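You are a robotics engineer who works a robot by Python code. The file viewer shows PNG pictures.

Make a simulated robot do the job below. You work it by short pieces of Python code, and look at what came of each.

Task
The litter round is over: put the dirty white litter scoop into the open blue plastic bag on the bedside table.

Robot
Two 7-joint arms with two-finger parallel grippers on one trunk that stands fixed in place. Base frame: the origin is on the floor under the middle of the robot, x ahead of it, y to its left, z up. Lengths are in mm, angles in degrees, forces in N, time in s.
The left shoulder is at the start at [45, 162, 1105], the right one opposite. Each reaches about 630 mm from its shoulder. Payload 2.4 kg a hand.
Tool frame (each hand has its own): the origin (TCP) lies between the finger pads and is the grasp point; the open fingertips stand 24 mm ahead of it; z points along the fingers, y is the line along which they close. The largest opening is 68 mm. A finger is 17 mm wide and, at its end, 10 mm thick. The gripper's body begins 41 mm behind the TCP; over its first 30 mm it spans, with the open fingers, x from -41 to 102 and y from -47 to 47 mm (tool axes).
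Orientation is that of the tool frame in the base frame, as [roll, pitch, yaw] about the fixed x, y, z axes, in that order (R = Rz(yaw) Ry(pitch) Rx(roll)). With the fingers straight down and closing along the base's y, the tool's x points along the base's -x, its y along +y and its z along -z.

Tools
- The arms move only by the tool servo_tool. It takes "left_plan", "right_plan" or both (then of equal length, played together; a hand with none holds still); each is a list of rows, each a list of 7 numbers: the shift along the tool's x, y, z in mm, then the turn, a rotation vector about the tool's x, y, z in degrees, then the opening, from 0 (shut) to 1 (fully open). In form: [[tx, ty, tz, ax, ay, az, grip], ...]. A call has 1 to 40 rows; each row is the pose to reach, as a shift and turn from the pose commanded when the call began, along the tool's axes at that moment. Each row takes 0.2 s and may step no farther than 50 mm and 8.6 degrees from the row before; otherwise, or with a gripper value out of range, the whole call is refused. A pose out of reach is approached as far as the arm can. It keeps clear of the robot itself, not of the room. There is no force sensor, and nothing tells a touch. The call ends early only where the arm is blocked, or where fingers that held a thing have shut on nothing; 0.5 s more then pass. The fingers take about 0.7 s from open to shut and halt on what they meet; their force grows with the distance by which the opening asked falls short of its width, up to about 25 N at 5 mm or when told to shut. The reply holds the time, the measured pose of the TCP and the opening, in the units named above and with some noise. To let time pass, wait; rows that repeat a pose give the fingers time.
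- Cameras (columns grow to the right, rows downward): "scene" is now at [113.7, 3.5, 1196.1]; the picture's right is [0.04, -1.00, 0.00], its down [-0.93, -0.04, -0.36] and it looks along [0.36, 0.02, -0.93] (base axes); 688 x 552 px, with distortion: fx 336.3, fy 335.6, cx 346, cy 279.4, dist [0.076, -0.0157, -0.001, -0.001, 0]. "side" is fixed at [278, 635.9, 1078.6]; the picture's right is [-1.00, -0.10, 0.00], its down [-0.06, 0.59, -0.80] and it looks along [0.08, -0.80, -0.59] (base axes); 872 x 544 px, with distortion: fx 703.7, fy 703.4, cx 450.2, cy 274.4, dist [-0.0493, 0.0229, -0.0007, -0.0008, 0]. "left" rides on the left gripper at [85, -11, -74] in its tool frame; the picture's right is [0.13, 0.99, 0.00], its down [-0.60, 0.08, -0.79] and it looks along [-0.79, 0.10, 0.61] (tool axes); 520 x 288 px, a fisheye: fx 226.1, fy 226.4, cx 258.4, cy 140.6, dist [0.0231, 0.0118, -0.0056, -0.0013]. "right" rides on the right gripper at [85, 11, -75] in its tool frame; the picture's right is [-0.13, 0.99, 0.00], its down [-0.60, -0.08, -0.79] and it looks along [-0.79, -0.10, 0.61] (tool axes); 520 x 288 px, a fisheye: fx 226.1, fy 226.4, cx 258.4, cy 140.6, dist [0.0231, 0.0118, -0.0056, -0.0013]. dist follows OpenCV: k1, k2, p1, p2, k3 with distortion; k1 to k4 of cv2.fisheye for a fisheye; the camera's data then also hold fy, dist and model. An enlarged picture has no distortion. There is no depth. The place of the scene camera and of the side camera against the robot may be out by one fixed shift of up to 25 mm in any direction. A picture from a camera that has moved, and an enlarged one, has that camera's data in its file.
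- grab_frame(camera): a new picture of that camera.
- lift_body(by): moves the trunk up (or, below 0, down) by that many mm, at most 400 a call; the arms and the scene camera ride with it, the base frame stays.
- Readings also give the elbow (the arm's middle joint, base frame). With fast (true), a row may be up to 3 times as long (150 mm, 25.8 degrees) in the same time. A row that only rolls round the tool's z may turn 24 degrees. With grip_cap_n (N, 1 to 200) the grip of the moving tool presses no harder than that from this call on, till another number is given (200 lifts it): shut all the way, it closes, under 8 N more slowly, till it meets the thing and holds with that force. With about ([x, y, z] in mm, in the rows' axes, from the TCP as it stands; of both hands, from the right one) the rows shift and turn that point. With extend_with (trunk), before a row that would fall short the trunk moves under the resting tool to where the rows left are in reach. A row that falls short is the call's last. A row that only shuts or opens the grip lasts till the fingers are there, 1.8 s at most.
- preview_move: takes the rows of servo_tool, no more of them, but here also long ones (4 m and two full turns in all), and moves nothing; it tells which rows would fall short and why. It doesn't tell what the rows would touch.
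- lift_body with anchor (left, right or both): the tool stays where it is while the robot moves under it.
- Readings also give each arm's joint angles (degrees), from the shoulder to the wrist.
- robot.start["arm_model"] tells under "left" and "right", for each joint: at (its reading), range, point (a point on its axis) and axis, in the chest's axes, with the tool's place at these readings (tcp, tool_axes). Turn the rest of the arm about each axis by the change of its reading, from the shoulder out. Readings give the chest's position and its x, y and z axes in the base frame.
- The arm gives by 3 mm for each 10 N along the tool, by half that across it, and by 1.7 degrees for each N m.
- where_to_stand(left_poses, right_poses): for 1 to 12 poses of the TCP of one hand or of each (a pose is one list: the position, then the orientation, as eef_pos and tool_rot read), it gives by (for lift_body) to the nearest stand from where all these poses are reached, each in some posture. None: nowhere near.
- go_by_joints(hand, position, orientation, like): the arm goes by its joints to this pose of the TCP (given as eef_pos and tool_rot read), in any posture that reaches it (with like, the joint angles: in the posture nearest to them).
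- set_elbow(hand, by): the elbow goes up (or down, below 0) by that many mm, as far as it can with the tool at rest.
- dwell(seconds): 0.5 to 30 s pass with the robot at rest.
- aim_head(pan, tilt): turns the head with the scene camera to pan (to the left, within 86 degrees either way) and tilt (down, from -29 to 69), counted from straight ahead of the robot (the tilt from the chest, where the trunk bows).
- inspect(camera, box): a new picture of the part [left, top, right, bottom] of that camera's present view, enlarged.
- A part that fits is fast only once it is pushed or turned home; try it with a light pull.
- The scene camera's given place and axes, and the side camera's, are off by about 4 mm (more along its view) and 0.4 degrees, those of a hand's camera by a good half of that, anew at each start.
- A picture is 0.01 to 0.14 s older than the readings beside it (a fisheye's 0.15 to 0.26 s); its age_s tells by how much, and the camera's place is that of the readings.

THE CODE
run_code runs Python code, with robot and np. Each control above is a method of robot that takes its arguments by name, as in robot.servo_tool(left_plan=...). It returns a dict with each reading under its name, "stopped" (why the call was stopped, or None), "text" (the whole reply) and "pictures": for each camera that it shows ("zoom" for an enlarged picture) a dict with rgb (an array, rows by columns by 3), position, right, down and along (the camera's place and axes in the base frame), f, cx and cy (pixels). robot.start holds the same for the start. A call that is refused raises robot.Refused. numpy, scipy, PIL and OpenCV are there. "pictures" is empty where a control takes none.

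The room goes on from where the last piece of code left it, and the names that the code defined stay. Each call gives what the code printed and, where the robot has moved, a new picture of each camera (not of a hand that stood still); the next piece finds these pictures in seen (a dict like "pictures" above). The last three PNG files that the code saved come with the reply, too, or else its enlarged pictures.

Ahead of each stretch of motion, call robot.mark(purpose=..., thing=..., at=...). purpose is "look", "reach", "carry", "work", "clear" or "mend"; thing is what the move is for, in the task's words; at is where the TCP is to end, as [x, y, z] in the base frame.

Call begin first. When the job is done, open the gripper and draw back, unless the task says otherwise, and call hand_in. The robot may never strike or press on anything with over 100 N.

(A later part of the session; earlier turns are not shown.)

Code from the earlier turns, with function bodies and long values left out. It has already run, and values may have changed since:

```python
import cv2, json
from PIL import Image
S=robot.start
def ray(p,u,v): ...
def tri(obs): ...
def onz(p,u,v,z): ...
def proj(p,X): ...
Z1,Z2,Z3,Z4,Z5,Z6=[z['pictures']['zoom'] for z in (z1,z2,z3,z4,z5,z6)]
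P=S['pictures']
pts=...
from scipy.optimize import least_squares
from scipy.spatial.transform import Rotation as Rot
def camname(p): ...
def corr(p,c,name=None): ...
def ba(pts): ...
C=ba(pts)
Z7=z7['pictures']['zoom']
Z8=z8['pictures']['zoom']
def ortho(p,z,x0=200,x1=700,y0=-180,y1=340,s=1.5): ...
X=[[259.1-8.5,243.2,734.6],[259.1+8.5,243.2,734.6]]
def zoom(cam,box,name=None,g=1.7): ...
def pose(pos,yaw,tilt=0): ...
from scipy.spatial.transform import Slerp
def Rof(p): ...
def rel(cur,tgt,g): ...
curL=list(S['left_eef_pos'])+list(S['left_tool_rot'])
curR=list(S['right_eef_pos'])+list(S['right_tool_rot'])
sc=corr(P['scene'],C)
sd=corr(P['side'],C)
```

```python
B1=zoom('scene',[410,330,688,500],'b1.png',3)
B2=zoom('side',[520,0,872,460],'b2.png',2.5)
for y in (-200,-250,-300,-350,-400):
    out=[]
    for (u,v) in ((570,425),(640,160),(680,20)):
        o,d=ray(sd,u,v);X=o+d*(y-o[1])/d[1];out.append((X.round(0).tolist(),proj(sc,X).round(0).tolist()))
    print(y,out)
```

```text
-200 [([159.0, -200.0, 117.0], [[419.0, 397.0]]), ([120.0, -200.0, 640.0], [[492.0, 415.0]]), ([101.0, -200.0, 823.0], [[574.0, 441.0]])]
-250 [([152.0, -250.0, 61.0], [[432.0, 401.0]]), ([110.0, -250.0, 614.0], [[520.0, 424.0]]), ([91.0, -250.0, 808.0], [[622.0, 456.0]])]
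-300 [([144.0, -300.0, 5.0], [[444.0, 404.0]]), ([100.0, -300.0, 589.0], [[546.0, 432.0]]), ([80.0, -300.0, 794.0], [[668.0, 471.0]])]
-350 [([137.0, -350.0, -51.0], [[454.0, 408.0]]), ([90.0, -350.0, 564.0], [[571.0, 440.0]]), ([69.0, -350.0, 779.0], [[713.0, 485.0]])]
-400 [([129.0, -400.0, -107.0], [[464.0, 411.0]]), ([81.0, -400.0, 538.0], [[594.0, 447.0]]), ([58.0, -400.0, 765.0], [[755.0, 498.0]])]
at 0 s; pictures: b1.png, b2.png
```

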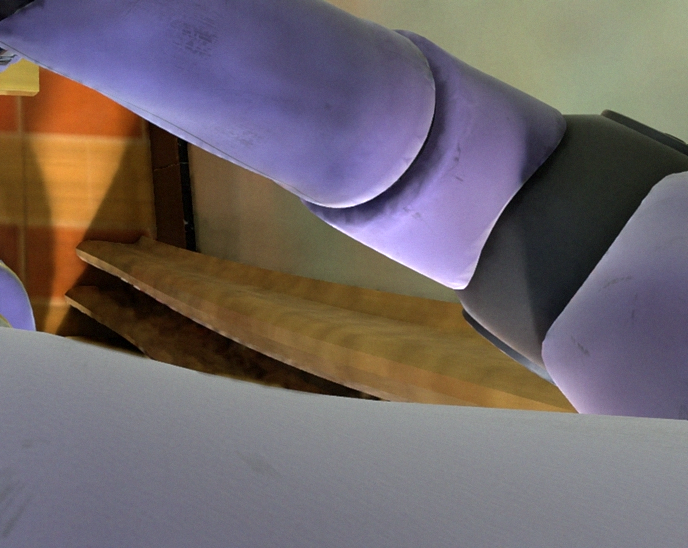

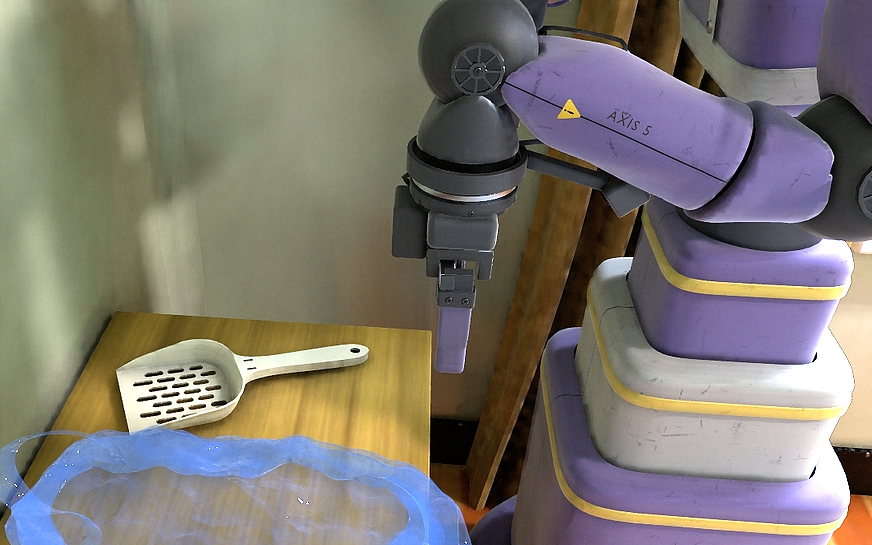

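```python
AM=S['arm_model']
def fk(side,q,st=S):
    m=AM[side]; R=np.eye(3); t=np.zeros(3); out=[]
    for i in range(7):
        p=np.array(m['point'][i]); out.append(R@p+t)
        Ri=Rot.from_rotvec(np.array(m['axis'][i])*np.radians(q[i]-m['at'][i])).as_matrix()
        t=t+R@(p-Ri@p); R=R@Ri
    out.append(R@np.array(m['tcp'])+t)
    Rc=np.array(st['chest axes']).T; pc=np.array(st['chest position'])
    return np.array([Rc@o+pc for o in out]),Rc@R@np.array(m['tool_axes']).T
def ik(side,tgt,q0,st=S,q3=None):
    lo,hi=np.array(AM[side]['range']).T
    def res(q):
        o,R=fk(side,q,st)
        r=list(o[-1]-np.array(tgt[:3]))+list((Rot.from_matrix(R)*Rof(tgt).inv()).as_rotvec(degrees=True)*3)+list((q-q0)*0.01)
        if q3 is not None: r.append((q[2]-q3))
        return r
    s=least_squares(res,np.clip(q0,lo+.1,hi-.1),bounds=(lo,hi)); return s.x,np.linalg.norm(s.fun[:6])
def segs(o,R,side):
    cam=o[-1]+R@np.array([88,0,-80])
    return [(o[1],o[3],45),(o[3],o[5],38),(o[5],o[6],42),(o[6],o[-1]+R@[0,0,-55],45),(o[6],cam,12),(cam,cam,22)]
def gap(A,B):
    best=(1e9,)
    for i,(a,b,r) in enumerate(A):
        for j,(c,d,s) in enumerate(B):
            u=np.linspace(0,1,25)[:,None]
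            D=np.linalg.norm((a+u*(b-a))[:,None]-(c+u*(d-c))[None],axis=2).min()-r-s
            if D<best[0]: best=(round(D),i,j)
    return best
oR,RR=fk('right',AM['right']['at']); print(oR.round(0))
for tilt in (0,6):
  for z in (745,820):
    for q3 in (None,-20,-50,-80):
        q,e=ik('left',pose([415,-44,z],25.4,tilt),np.array(AM['left']['at']),q3=q3)
        o,R=fk('left',q); print(tilt,z,q3,q.round(0),round(e,1),o[3].round(0),gap(segs(o,R,'l'),segs(oR,RR,'r')))
for p in ([225,-95,770],[235,-110,775]):
    q,e=ik('right',pose(p,0,0),np.array(AM['right']['at'])); o,R=fk('right',q); print(q.round(0),e,o[3].round(0))
```

```text
[[  46. -101. 1105.]
 [  46. -162. 1105.]
 [  69. -187. 1042.]
 [ 136. -224.  891.]
 [ 173. -159.  888.]
 [ 223.  -23.  928.]
 [ 223.  -23.  873.]
 [ 224.  -23.  762.]]
0 745 None [ 62. -23. -32.  14.  16. -72.  57.] 2.0 [ 236.   56. 1004.] (15, 1, 2)
0 745 -20 [ 58. -23. -21.  21.   3. -75.  55.] 3.0 [231.  61. 990.] (10, 1, 2)
0 745 -50 [ 63. -22. -50.  13.  33. -71.  59.] 2.0 [ 236.   56. 1004.] (16, 1, 2)
0 745 -80 [ 67. -20. -80.  13.  64. -68.  61.] 2.0 [ 237.   56. 1004.] (16, 1, 2)
0 820 None [  52.  -23.  -18.   50.   -2. -100.   54.] 0.0 [220.  62. 973.] (8, 1, 2)
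0 820 -20 [  53.  -22.  -20.   50.    0. -100.   55.] 0.0 [222.  65. 973.] (10, 1, 2)
0 820 -50 [ 61. -10. -50.  50.  34. -95.  69.] 0.0 [245.  99. 986.] (43, 1, 2)
0 820 -80 [ 73.  -5. -80.  50.  65. -84.  79.] 0.0 [ 266.  117. 1019.] (63, 5, 3)
6 745 None [ 51. -23. -22.  31.  -4. -78.  58.] 0.0 [217.  60. 971.] (-7, 1, 2)
6 745 -20 [ 50. -23. -21.  33.  -5. -78.  57.] 1.2 [214.  61. 967.] (-8, 1, 2)
6 745 -50 [ 56. -17. -50.  31.  23. -76.  66.] 0.0 [228.  74. 976.] (7, 1, 2)
6 745 -80 [ 64. -13. -80.  31.  53. -71.  74.] 0.0 [241.  83. 990.] (20, 1, 2)
6 820 None [  48.  -23.  -21.   56.   -7. -100.   55.] 0.0 [209.  61. 961.] (-4, 1, 2)
6 820 -20 [  48.  -23.  -21.   56.   -7. -100.   55.] 0.3 [209.  61. 961.] (-4, 1, 2)
6 820 -50 [ 57. -10. -50.  56.  27. -97.  72.] 0.0 [238. 101. 974.] (32, 1, 2)
6 820 -80 [ 72.  -3. -80.  56.  58. -85.  84.] 0.0 [ 264.  123. 1013.] (56, 5, 3)
[  23.   37.  -56.  126.   35. -101.   65.] 0.0011998416450694168 [ 118. -289.  915.]
[  23.   40.  -53.  126.   38. -100.   63.] 0.001463844432564488 [ 120. -299.  922.]
at 0 s; pictures: none, as the robot has not moved
```

```python
def plane(p,a,b):
    o,d1=ray(p,*a);_,d2=ray(p,*b);n=np.cross(d1,d2);return n,n@o
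n1,c1=plane(corr(B2,C),(482,510),(635,15)); n2,c2=plane(corr(B1,C),(77,253),(385,400))
for z in (0,300,600,700,900): print(np.linalg.solve([n1,n2,[0,0,1]],[c1,c2,z]).round(0))
for p in ([225,-75,765],[225,-85,765]):
    qr,e=ik('right',pose(p,0,0),np.array(AM['right']['at'])); o2,R2=fk('right',qr)
    for z in (755,830):
        q,e=ik('left',pose([415,-44,z],25.4,4),np.array(AM['left']['at']));o,R=fk('left',q)
        print(p,o2[3].round(0),z,q.round(0),gap(segs(o,R,'l'),segs(o2,R2,'r')))
def smooth(n):
    s=np.arange(1,n+1)/n; return s*s*(3-2*s)
def bez(ctrl,s):
    c=[np.array(p,float) for p in ctrl]
    while len(c)>1: c=[a*(1-s)+b*s for a,b in zip(c[:-1],c[1:])]
    return c[0]
def path(cur,tgt,n,g0,g1,mid=()):
    sl=Slerp([0,1],Rot.concatenate([Rof(cur),Rof(tgt)]))
    return [rel(cur,list(bez([cur[:3],*mid,tgt[:3]],s))+list(sl(s).as_euler('xyz',degrees=True)),round(g0+(g1-g0)*s,3)) for s in smooth(n)]
preL=pose([415,-44,830],25.4,4); parkR=pose([225,-78,775],0,0)
LP=path(curL,preL,14,1,0.8,mid=[[385,140,815]])
RP=path(curR,parkR,8,1,1); RP+= [RP[-1]]*6
print(robot.preview_move(left_plan=LP,right_plan=RP)['text'])
```

```text
[ 130. -315.    0.]
[ 116. -259.  300.]
[ 101. -203.  600.]
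[  96. -185.  700.]
[  86. -148.  900.]
[225, -75, 765] [ 124. -271.  906.] 755 [ 52. -23. -20.  33.  -4. -81.  56.] (36, 1, 2)
[225, -75, 765] [ 124. -271.  906.] 830 [  50.  -23.  -20.   56.   -5. -102.   54.] (41, 1, 2)
[225, -85, 765] [ 121. -280.  910.] 755 [ 52. -23. -20.  33.  -4. -81.  56.] (39, 5, 3)
[225, -85, 765] [ 121. -280.  910.] 830 [  50.  -23.  -20.   56.   -5. -102.   54.] (42, 5, 2)
every row is in reach
at 0 s; pictures: scene, side
```

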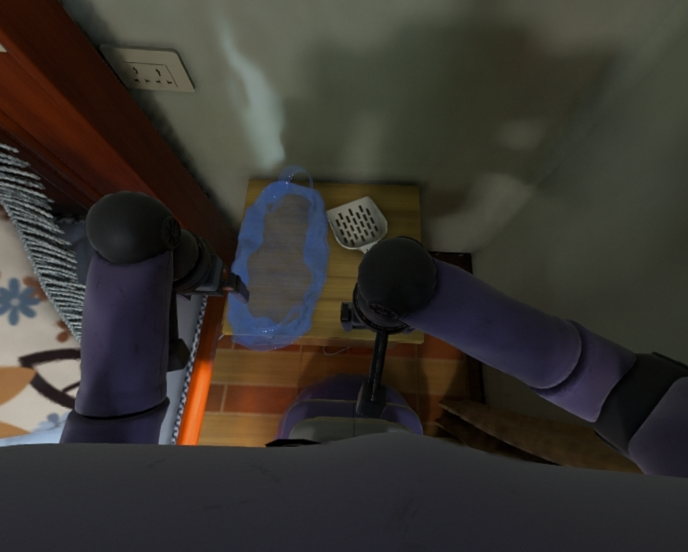

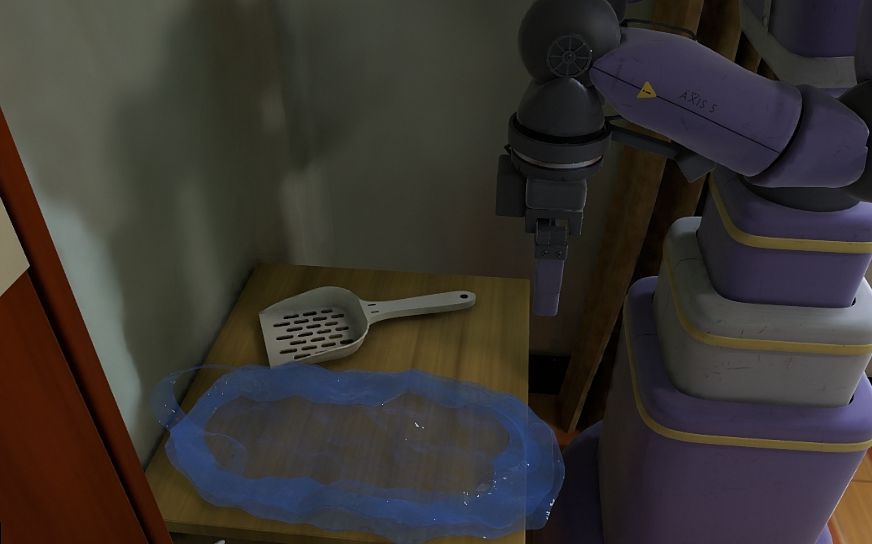

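```python
b1=corr(B1,C);b2=corr(B2,C)
print(tri([(b1,77,250),(b2,478,509)]),tri([(b1,143,238),(b2,465,470)]))
def hit(p,u,v,pl):
    o,d=ray(p,u,v);n,c=pl;return (o+d*(c-n@o)/(n@d)).round(0)
plA=plane(b2,(465,470),(585,0)); plB=plane(b2,(472,505),(618,15)); plC=plane(b2,(482,510),(635,15))
print('wall edge',[hit(b1,u,v,plA) for u,v in ((143,238),(300,276),(460,301))])
print('fold front',[hit(b1,u,v,plB) for u,v in ((80,243),(200,292),(300,335),(400,372),(500,408))])
print('fold back',[hit(b1,u,v,plC) for u,v in ((77,253),(200,322),(300,368),(385,400))])
B3=zoom('side',[540,150,700,440],'b3.png',3.5)
B4=zoom('scene',[425,385,650,485],'b4.png',4)
B5=zoom('side',[610,0,780,230],'b5.png',3.5)
```

```text
(array([ 145.6, -287.1,   -1.2]), [0.4, 0.4]) (array([ 164.5, -370.7,    2.3]), [0.9, 0.9])
wall edge [array([ 167., -398.,  -82.]), array([ 126., -537.,   54.]), array([ 112., -419.,  519.])]
fold front [array([ 146., -217.,  284.]), array([115., -84., 922.]), array([ 111.,  -58., 1030.]), array([ 108.,  -58., 1056.]), array([ 106.,  -60., 1071.])]
fold back [array([ 150., -391., -407.]), array([ 101., -143.,  764.]), array([  93., -136.,  866.]), array([  87., -150.,  887.])]
at 0 s; pictures: b3.png, b4.png, b5.png
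```

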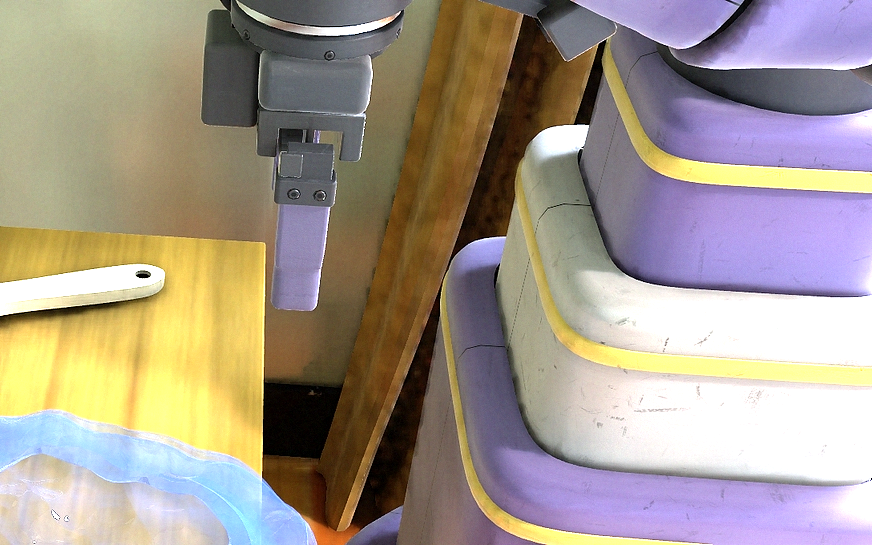

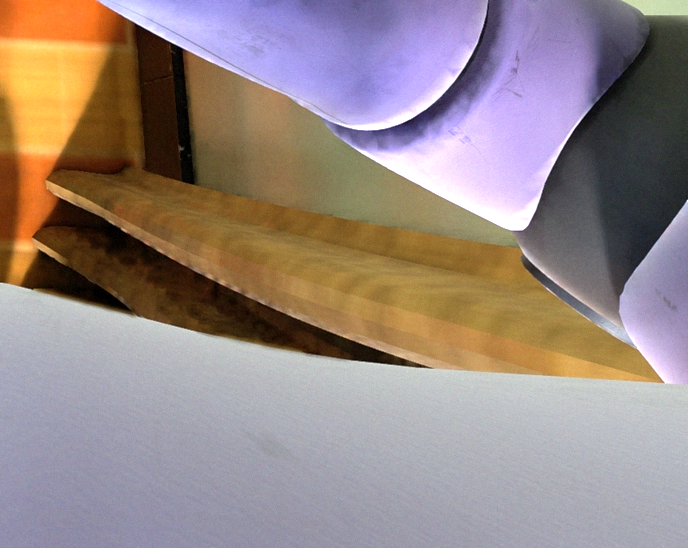

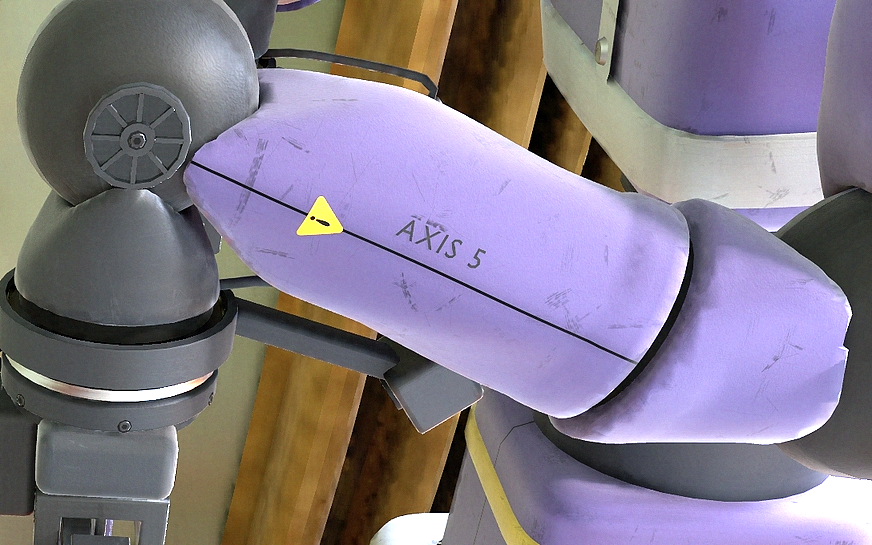

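```python
def segs(o,R,side):
    cam=o[-1]+R@np.array([88,0,-80])
    return [(o[1],o[3],36),(o[3],o[5],31),(o[5],o[6],33),(o[6],o[-1]+R@[0,0,-55],43),(o[6],cam,10),(cam,cam,20)]
def absrow(cur,r):
    R0=Rof(cur); return list(np.array(cur[:3])+R0.apply(r[:3]))+list((R0*Rot.from_rotvec(r[3:6],degrees=True)).as_euler('xyz',degrees=True))
preL=pose([420,-42,825],25.4,0)
LP=path(curL,preL,13,1,0.8,mid=[[395,130,815]])
q=np.array(AM['left']['at'])
for r in LP+[rel(curL,pose([420,-42,765],25.4,0),1)]:
    t=absrow(curL,r); q,e=ik('left',t,q); o,R=fk('left',q); print(np.round(t[:3]),q.round(0),round(e,1),gap(segs(o,R,'l'),segs(oR,RR,'r')))
print(robot.preview_move(left_plan=LP+[rel(curL,pose([420,-42,z],25.4,0),0.8) for z in (790,765,755)])['text'])
Image.fromarray(np.hstack([ortho(corr(p,C),477,x0=190,x1=400,y0=-160,y1=100,s=2) for p in (Z3,P['right'],P['side'])])).save('e.png')
```

```text
[264. 197. 760.] [   0.    9.    3.  117.    9. -112.    2.] 0.0 (138, 3, 3)
[276. 190. 766.] [   4.    8.    1.  116.    8. -114.    4.] 0.0 (133, 3, 3)
[294. 179. 773.] [   9.    7.   -2.  113.    8. -115.    8.] 0.0 (128, 3, 3)
[315. 163. 782.] [  15.   12.  -10.  108.   15. -115.   20.] 0.0 (114, 5, 3)
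[337. 142. 791.] [  22.   12.  -16.  103.   17. -115.   28.] 0.0 (92, 5, 3)
[358. 118. 799.] [  28.    9.  -19.   97.   16. -115.   33.] 0.0 (70, 5, 3)
[376.  90. 807.] [  34.    3.  -21.   90.   14. -114.   37.] 0.0 (52, 5, 3)
[391.  60. 813.] [  39.   -2.  -22.   82.   11. -113.   42.] 0.0 (41, 5, 3)
[403.  30. 818.] [  43.   -7.  -23.   74.    9. -110.   46.] 0.0 (40, 5, 3)
[411.   3. 821.] [  47.  -12.  -24.   65.    8. -107.   50.] 0.0 (48, 5, 3)
[416. -20. 824.] [  51.  -16.  -24.   57.    7. -104.   53.] 0.0 (40, 1, 2)
[419. -36. 825.] [  54.  -19.  -24.   51.    6. -101.   56.] 0.0 (36, 1, 2)
[420. -42. 825.] [  55.  -20.  -24.   48.    6. -100.   57.] 0.0 (36, 1, 2)
[420. -42. 765.] [ 59. -22. -23.  24.   6. -80.  56.] 0.0 (33, 1, 2)
every row is in reach
at 0 s; pictures: scene, side, e.png
```

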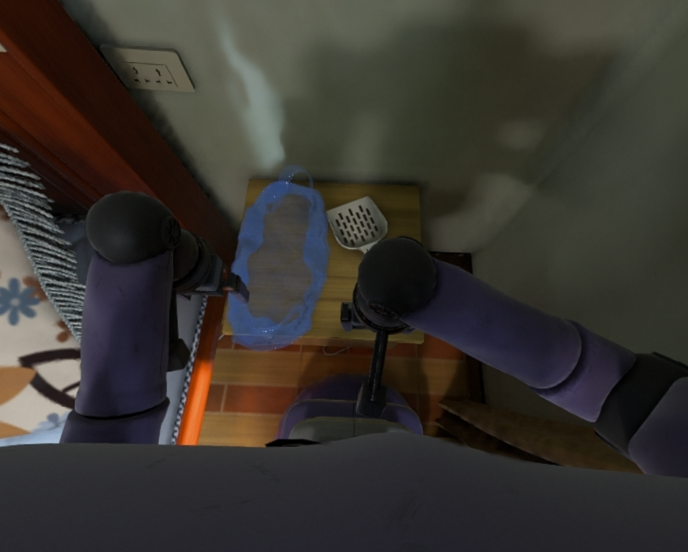

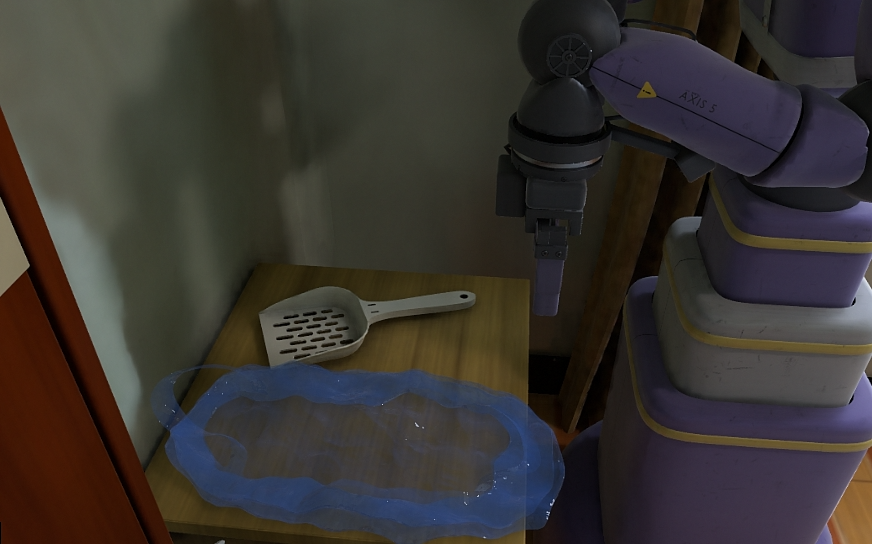

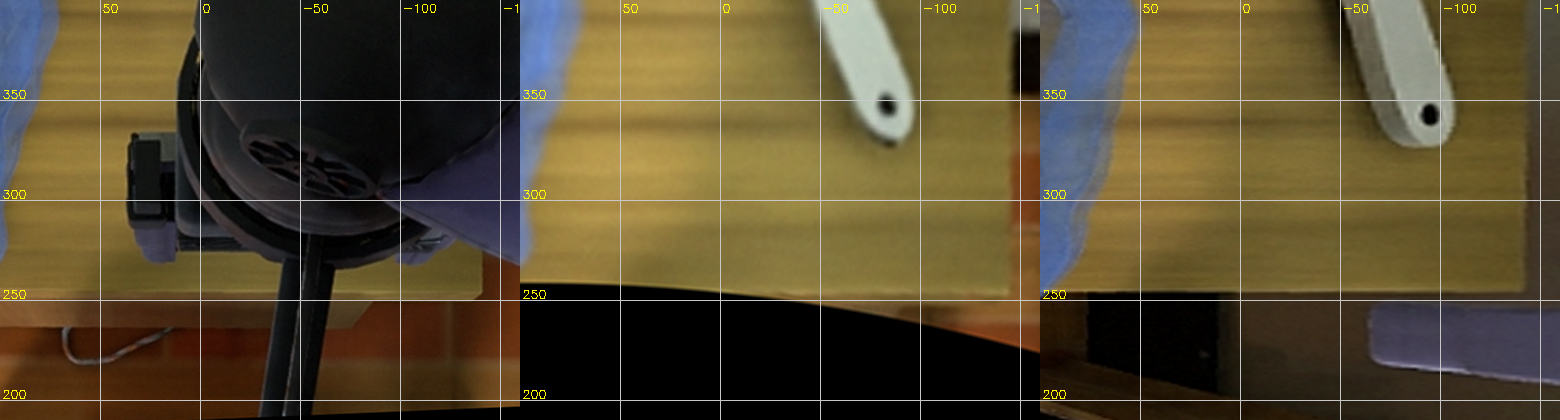

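```python
preL=pose([420,-42,825],25.4,0)
LP=path(curL,preL,13,1,0.75,mid=[[395,130,805]])
robot.mark(purpose='reach',thing='dirty white litter scoop',at=[420,-42,505])
r=robot.servo_tool(left_plan=LP); print(r['text'])
ok=r['stopped'] is None and np.linalg.norm(np.array(r['left_eef_pos'])-preL[:3])<5 and abs(r['chest position'][2]-1107)<5 and r['right_elbow'][1]>-235
M1=r['pictures']
if ok:
    r=robot.lift_body(by=-260); print(r['text'])
```

```text
time_s: 4.0
left_eef_pos: [419.5, -41.6, 825.7]
left_tool_rot: [179.9, 0.0, -154.8]
left_gripper_width: 51.9
left_joint angles: [54.1, -17.8, -28.0, 52.3, 10.0, -101.8, 58.7]
left_elbow: [225.4, 80.6, 973.5]
right_eef_pos: [225.4, -25.4, 759.9]
right_tool_rot: [180.0, -0.1, 180.0]
right_gripper_width: 68.0
right_joint angles: [25.7, 20.8, -63.3, 117.0, 27.8, -105.6, 70.1]
right_elbow: [135.6, -223.0, 891.8]
left joints allow a turn about the tool's z of: [250.0, -120.0]
trunk travel left (down, up): [-320.0, 530.0]
chest position: [29.6, -1.5, 1106.6]
chest axes: [[0.9943, 0.0001, -0.107], [0.0, 1.0, 0.0008], [0.107, -0.0008, 0.9943]]
head pan, tilt: [2.5, 68.8]
time_s: 7.7
left_eef_pos: [418.1, -40.3, 566.1]
left_tool_rot: [179.9, -0.1, -154.8]
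left_gripper_width: 51.9
left_joint angles: [49.2, -22.3, -22.8, 77.8, -6.5, -114.3, 53.4]
left_elbow: [227.2, 58.9, 668.3]
right_eef_pos: [224.6, -24.2, 502.4]
right_tool_rot: [179.9, 0.1, 179.9]
right_gripper_width: 68.0
right_joint angles: [16.0, 14.1, -53.0, 126.7, 6.8, -113.4, 56.9]
right_elbow: [103.0, -198.4, 604.5]
trunk travel left (down, up): [-60.0, 790.0]
chest position: [80.9, -0.7, 848.2]
chest axes: [[0.9469, 0.0003, -0.3214], [0.0, 1.0, 0.0008], [0.3214, -0.0008, 0.9469]]
head pan, tilt: [2.5, 68.8]
at 8 s; pictures: scene, right, left, side
```

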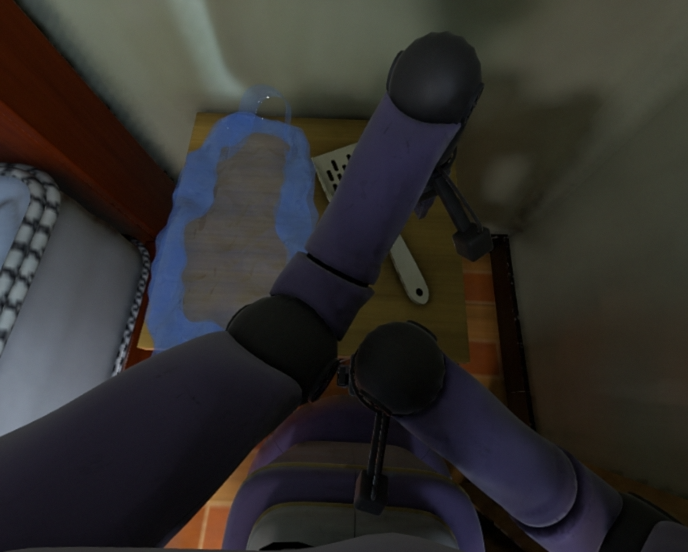

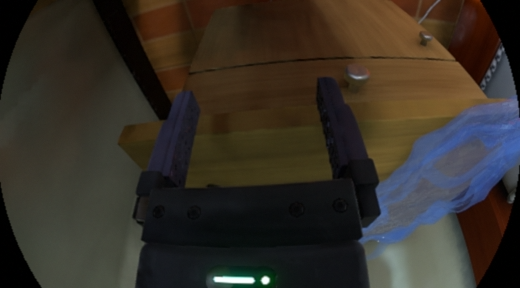

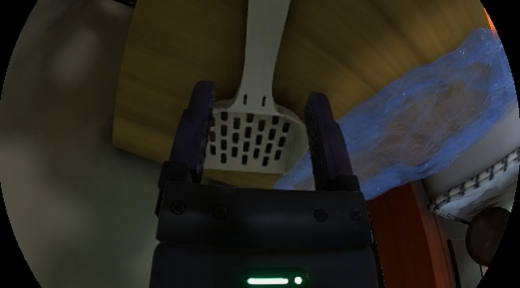

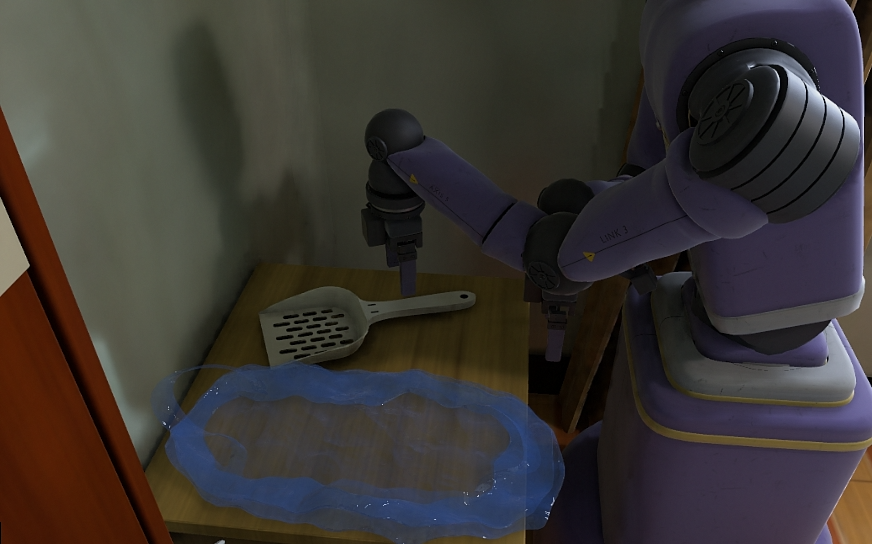

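```python
st=r
D1=zoom('left',[195,55,325,180],'d1.png',2.2)
D2=zoom('scene',[300,230,480,420],'d2.png',2.5)
D3=zoom('side',[340,240,490,340],'d3.png',2.2)
print(proj(corr(D1,C,'left'),[[455.9,-33.8,502.2],[449.3,-19.8,502.4],[420,-42,498]]).round(1))
q=np.array(st['left_joint angles']); o2,R2=fk('right',st['right_joint angles'],st)
for z in (566,535,505):
    q,e=ik('left',pose([420,-42,z],25.4,0),q,st); o,R=fk('left',q,st); print(z,q.round(0),o[3].round(0),o2[5].round(0),gap(segs(o,R,'l'),segs(o2,R2,'r')))
```

```text
[[192.5 187.9]
 [263.9 195.5]
 [249.6  28.8]]
566 [  51.  -22.  -22.   75.   -6. -112.   53.] [233.  61. 672.] [221. -25. 670.] (18, 1, 2)
535 [  49.  -21.  -22.   70.   -6. -106.   54.] [228.  64. 666.] [221. -25. 670.] (18, 1, 2)
505 [ 48. -21. -22.  63.  -6. -99.  54.] [226.  67. 664.] [221. -25. 670.] (19, 1, 2)
at 8 s; pictures: d1.png, d2.png, d3.png
```

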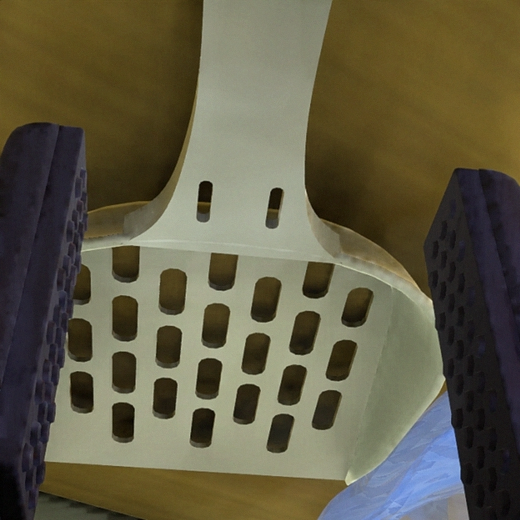

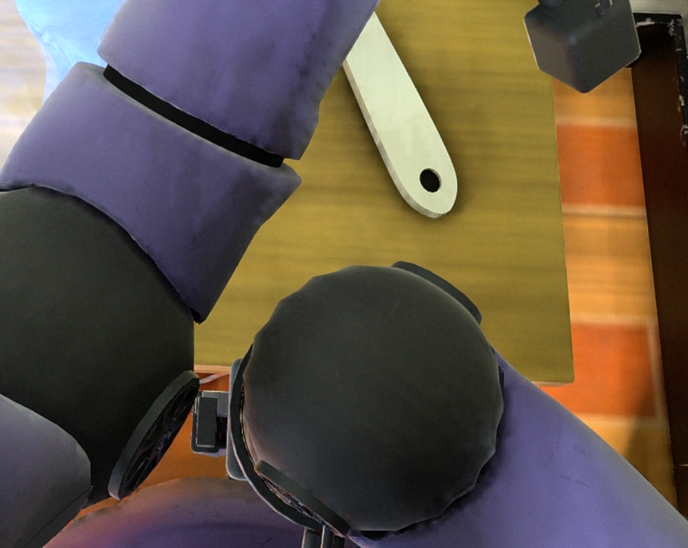

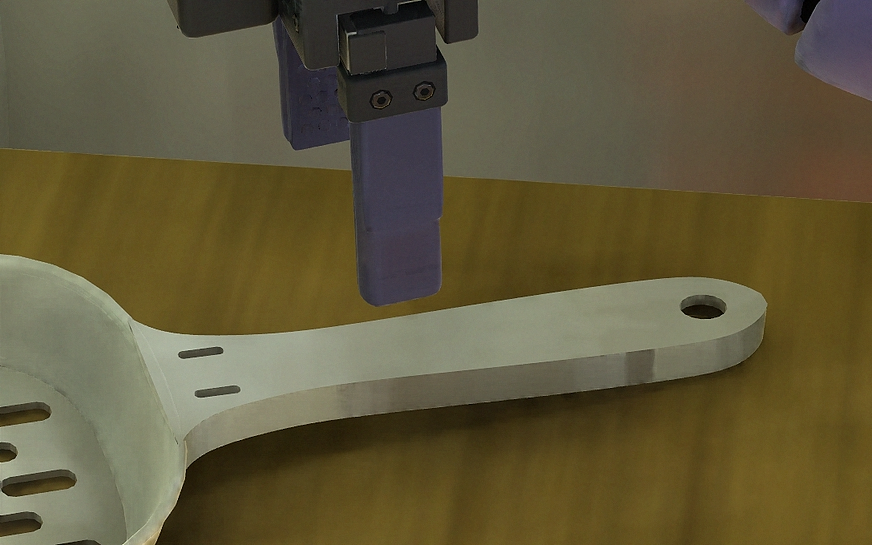

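```python
_cn=camname
D1['cam']='left';D2['cam']='scene';D3['cam']='side'
def camname(p): return p.get('cam') or _cn(p)
pts['slotR'].append((D1,204.5,201)); pts['slotL'].append((D1,274.5,208)); pts['lipL'].append((D1,349,484)); pts['hole'].append((D2,430,180.5))
C=ba(pts)
d1=corr(D1,C)
for v,(a,b) in ((10,(203,330)),(60,(199,319)),(120,(195,307))):
    pa,pb=onz(d1,a,v,499),onz(d1,b,v,499);print((pa+pb)/2,np.linalg.norm(pa-pb))
cur=list(st['left_eef_pos'])+list(st['left_tool_rot'])
tips=[np.array(cur[:3])+Rof(cur).apply([x,y,24]) for y in (-26,26) for x in (8.5,-8.5)]
print(proj(d1,tips).round(0),proj(D1,tips).round(0))
tips=[np.array(cur[:3])+Rof(cur).apply([x,y,24]) for y in (-26,36) for x in (8.5,-8.5)]
print(proj(corr(D3,C),tips).round(0))
```

```text
[[-0.62 -1.93 -0.55 -0.16 -0.07  0.02]
 [ 0.45  1.56  0.73  0.03 -0.13  0.15]
 [-0.17 -0.49 -0.25  0.34  0.57  0.01]
 [ 0.78  1.16 -0.37  0.23  0.01 -0.01]] [ 8.7  9.3 -8.9]
hole (array([339.8, -77.8, 492.3]), [0.8, 0.1, 0.2, 0.7])
slotR (array([453.9, -32.5, 505.9]), [0.4, 0.3, 0.4, 0.4])
slotL (array([447.5, -18.8, 505.8]), [0.3, 0.3, 0.4, 0.4])
lipR (array([598.2, -15.8, 493.1]), [0.5, 0.3, 0.5, 0.9])
lipL (array([551.4,  82. , 494.1]), [0.4, 0.4, 0.5, 0.2])
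tabFR (array([ 641.6, -141.8,  479.8]), [0.4, 0.2, 0.4, 0.2])
tabNL (array([253.2, 281.2, 480.1]), [0.5, 0.5])
tabNR (array([ 254. , -139.3,  480.3]), [0.6, 0.5, 1.1])
[414.35 -42.8  499.  ] 22.80197359879184
[423.6  -38.45 499.  ] 22.663847863944017
[435.9 -32.4 499. ] 22.579636843846707
[[ 95. 126.]
 [ 97. 214.]
 [451. 165.]
 [419. 246.]] [[ 83. 114.]
 [ 86. 205.]
 [442. 153.]
 [410. 236.]]
[[354. 147.]
 [284. 161.]
 [433. 301.]
 [360. 318.]]
at 8 s; pictures: none, as the robot has not moved
```

```python
G=pose([422,-39.5,509],25.3,0)
LP=path(cur,G,7,0.75,0.62)
LP.append(LP[-1][:6]+[0.0])
pv=robot.preview_move(left_plan=LP)['text'];print(pv)
if 'every row' in pv:
    robot.mark(purpose='reach',thing='dirty white litter scoop',at=G[:3])
    r=robot.servo_tool(left_plan=LP); print(r['text']); st=r
    E1=zoom('left',[170,60,350,215],'e1.png',2.2);E1['cam']='left'
    E3=zoom('side',[240,240,500,400],'e3.png',2.2);E3['cam']='side'
```

```text
every row is in reach
time_s: 10.4
left_eef_pos: [422.6, -39.2, 509.2]
left_tool_rot: [179.9, 0.0, -154.5]
left_gripper_width: 23.6
left_joint angles: [50.8, -14.6, -32.5, 66.7, 6.0, -101.1, 61.5]
left_elbow: [238.5, 87.1, 658.4]
right_eef_pos: [225.4, -24.5, 500.6]
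right_tool_rot: [179.9, 0.1, 179.9]
right_gripper_width: 68.0
right_joint angles: [16.0, 14.2, -53.1, 126.8, 6.8, -113.5, 56.9]
right_elbow: [104.7, -200.1, 601.7]
left joints allow a turn about the tool's z of: [260.0, -50.0]
trunk travel left (down, up): [-60.0, 790.0]
chest position: [83.3, -0.9, 845.9]
chest axes: [[0.9467, 0.0002, -0.3222], [0.0, 1.0, 0.0007], [0.3222, -0.0006, 0.9467]]
head pan, tilt: [2.5, 68.8]
at 10 s; pictures: scene, left, side, e1.png, e3.png
```

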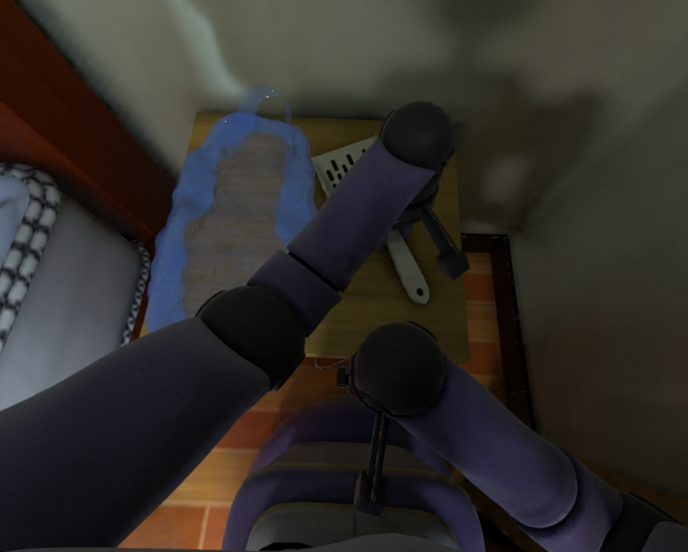

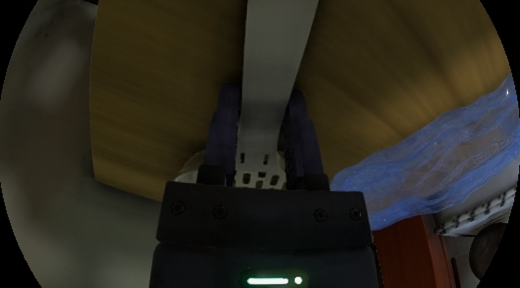

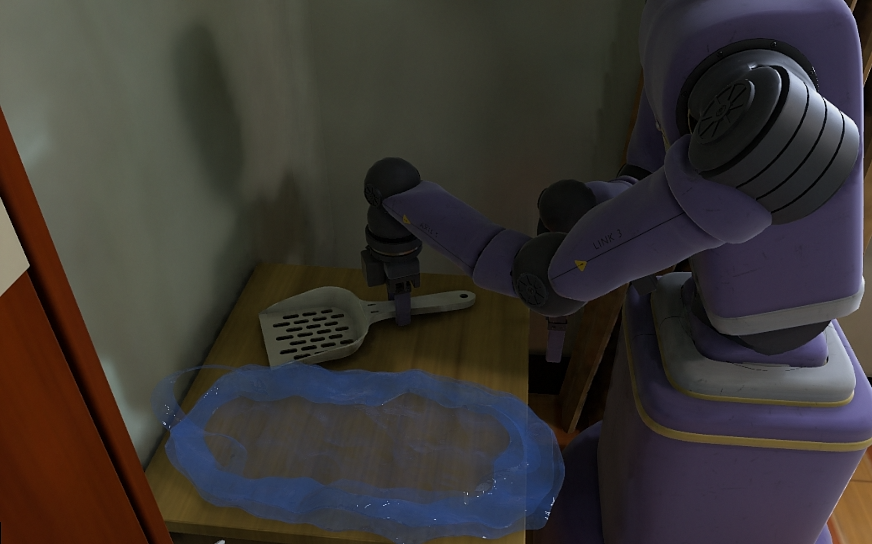

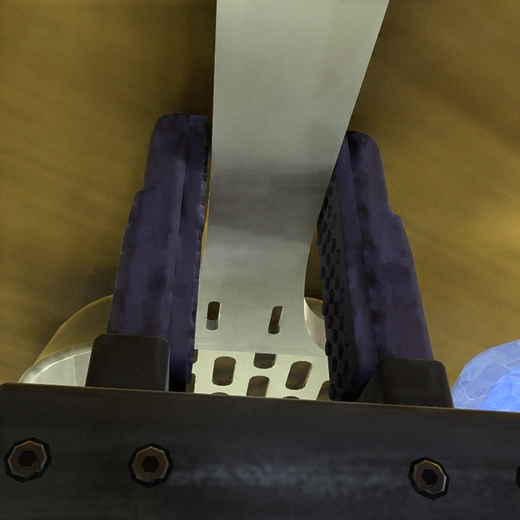

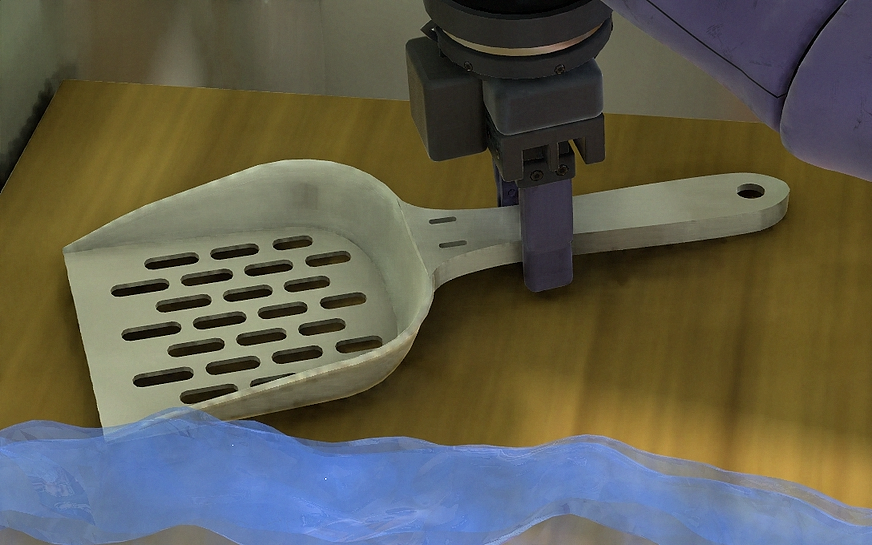

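```python
F1=zoom('scene',[140,80,340,300]);F1['cam']='scene'
outl=np.array([[169,54],[100,56],[70,52],[52,40],[44,22],[25,12],[-20,12],[-85,14],[-106,4]])
outl=np.vstack([outl,outl[::-1]*[1,-1]])
def drawo(im,pos,yaw,x1,y1,s,col):
    c,sn=np.cos(np.radians(yaw)),np.sin(np.radians(yaw))
    W=outl@np.array([[c,sn],[-sn,c]])+pos[:2]
    cv2.polylines(im,[np.stack([(y1-W[:,1])*s,(x1-W[:,0])*s],1).astype(np.int32)],True,col,1)
    return im
for z in (488,495):
    ims=[]
    for p in (F1,Z3,Z2,Z7):
        im=ortho(corr(p,C),z,x0=210,x1=680,y0=50,y1=300,s=1.6)
        drawo(im,np.array([400,174]),-1,680,300,1.6,(255,255,255)); drawo(im,np.array([422.6,-39.2]),25.4,680,300,1.6,(255,0,0))
        ims.append(im)
    Image.fromarray(np.hstack(ims)).save(f'p{z}.png')
```

```text
at 10 s; pictures: p488.png, p495.png
```

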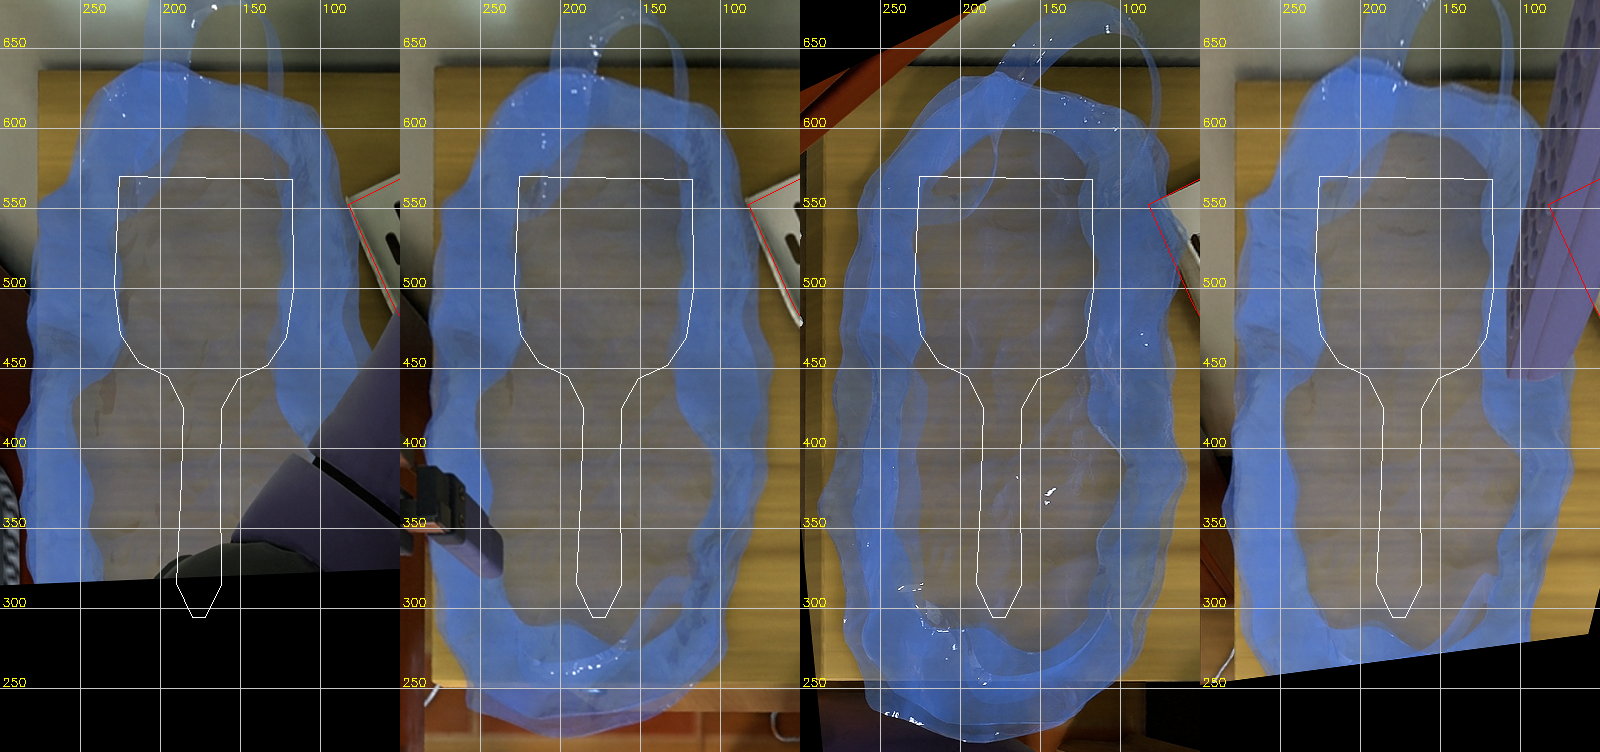

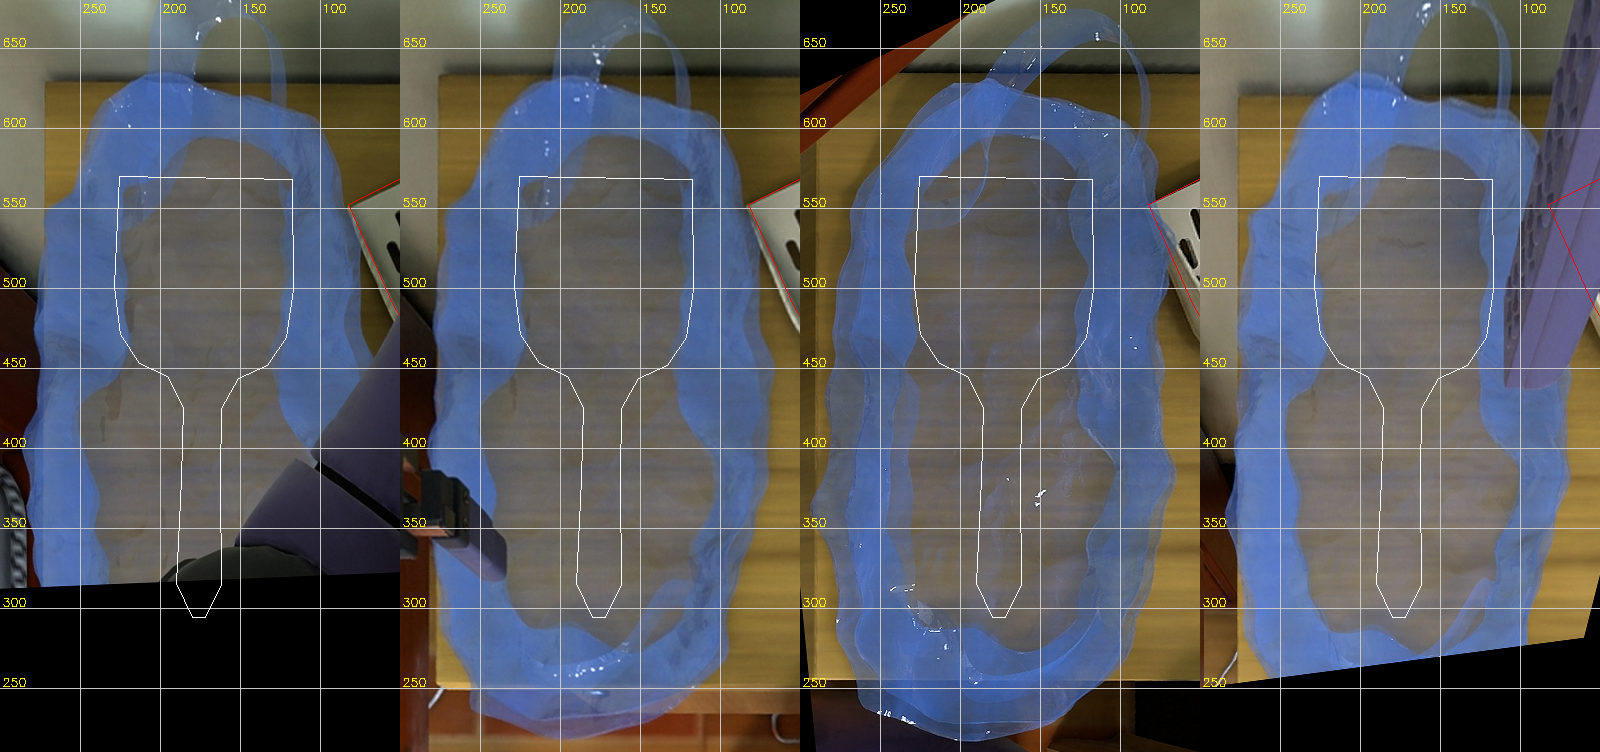

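```python
cur=G
H=pose([390,171,545],1.2,0)
ctrl=[cur[:3],[421,-46,590],[405,-10,580],[390,165,578],H[:3]]
n=16; LP=[]
q=np.array(st['left_joint angles']); o2,R2=fk('right',st['right_joint angles'],st)
for s in smooth(n):
    p=bez(ctrl,s); w=np.clip((s-0.12)/0.8,0,1); w=w*w*(3-2*w)
    t=pose(p,25.3+(1.2-25.3)*w,0); LP.append(rel(cur,t,0))
    q,e=ik('left',t,q,st); o,R=fk('left',q,st); print(p.round(0),round(t[5]+180,1),q.round(0),round(e,1),o[3].round(0),gap(segs(o,R,'l'),segs(o2,R2,'r')))
pv=robot.preview_move(left_plan=LP)['text'];print(pv)
if 'every row' in pv:
    robot.mark(purpose='carry',thing='dirty white litter scoop',at=[390,171,511])
    r=robot.servo_tool(left_plan=LP); print(r['text']); st=r
    H1=zoom('side',[130,290,590,544],'h1.png',1.9);H1['cam']='side'
    H2=zoom('scene',[130,70,350,260],'h2.png',2);H2['cam']='scene'
```

```text
[422. -40. 513.] 25.3 [  51.  -15.  -32.   67.    6. -101.   61.] 0.0 [240.  87. 661.] (39, 1, 2)
[422. -40. 522.] 25.3 [  51.  -15.  -32.   69.    6. -104.   61.] 0.0 [241.  87. 661.] (39, 1, 2)
[421. -39. 535.] 25.3 [  52.  -15.  -32.   71.    7. -107.   61.] 0.0 [242.  87. 662.] (39, 1, 2)
[419. -36. 548.] 25.2 [  52.  -14.  -32.   75.    7. -110.   61.] 0.0 [243.  89. 662.] (41, 1, 2)
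[417. -28. 559.] 24.0 [  52.  -13.  -31.   79.    8. -114.   60.] 0.0 [243.  94. 660.] (46, 1, 2)
[414. -14. 568.] 21.7 [  55.   -4.  -39.   85.   22. -115.   66.] 0.0 [257. 127. 663.] (54, 5, 3)
[410.   7. 573.] 18.2 [  58.    4.  -44.   90.   32. -115.   68.] 0.0 [264. 159. 666.] (48, 5, 3)
[405.  34. 575.] 14.2 [  58.   11.  -45.   96.   37. -115.   66.] 0.0 [263. 188. 667.] (50, 5, 3)
[401.  65. 575.] 10.0 [  56.   17.  -43.  101.   40. -115.   60.] 0.0 [255. 215. 666.] (63, 5, 3)
[397.  97. 572.] 6.3 [  53.   24.  -41.  105.   43. -114.   55.] 0.0 [244. 242. 667.] (85, 5, 3)
[394. 125. 567.] 3.5 [  51.   29.  -39.  107.   45. -111.   49.] 0.0 [233. 264. 670.] (108, 5, 3)
[392. 147. 562.] 1.8 [  49.   34.  -37.  108.   47. -109.   45.] 0.0 [223. 280. 672.] (127, 5, 3)
[391. 161. 556.] 1.2 [  48.   36.  -36.  107.   47. -107.   43.] 0.0 [216. 289. 674.] (139, 5, 3)
[390. 168. 550.] 1.2 [  47.   37.  -36.  107.   47. -105.   41.] 0.0 [211. 294. 675.] (145, 5, 3)
[390. 171. 546.] 1.2 [  46.   38.  -36.  106.   47. -105.   41.] 0.0 [210. 295. 674.] (147, 5, 3)
[390. 171. 545.] 1.2 [  46.   38.  -36.  106.   47. -104.   41.] 0.0 [209. 295. 674.] (147, 5, 3)
every row is in reach
time_s: 14.6
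left_eef_pos: [389.9, 170.2, 545.1]
left_tool_rot: [-179.8, 0.0, -178.4]
left_gripper_width: 23.6
left_joint angles: [54.2, 44.4, -49.4, 106.9, 54.8, -96.5, 48.3]
left_elbow: [219.2, 316.9, 700.8]
right_eef_pos: [225.7, -23.3, 500.4]
right_tool_rot: [180.0, 0.0, 179.9]
right_gripper_width: 68.0
right_joint angles: [16.0, 14.2, -53.0, 126.6, 6.9, -113.3, 56.9]
right_elbow: [102.7, -202.5, 601.5]
left joints allow a turn about the tool's z of: [230.0, -140.0]
trunk travel left (down, up): [-60.0, 790.0]
chest position: [81.9, 1.4, 846.7]
chest axes: [[0.9469, -0.0003, -0.3215], [0.0, 1.0, -0.001], [0.3215, 0.0009, 0.9469]]
head pan, tilt: [2.5, 68.8]
at 15 s; pictures: scene, left, side, h1.png, h2.png
```

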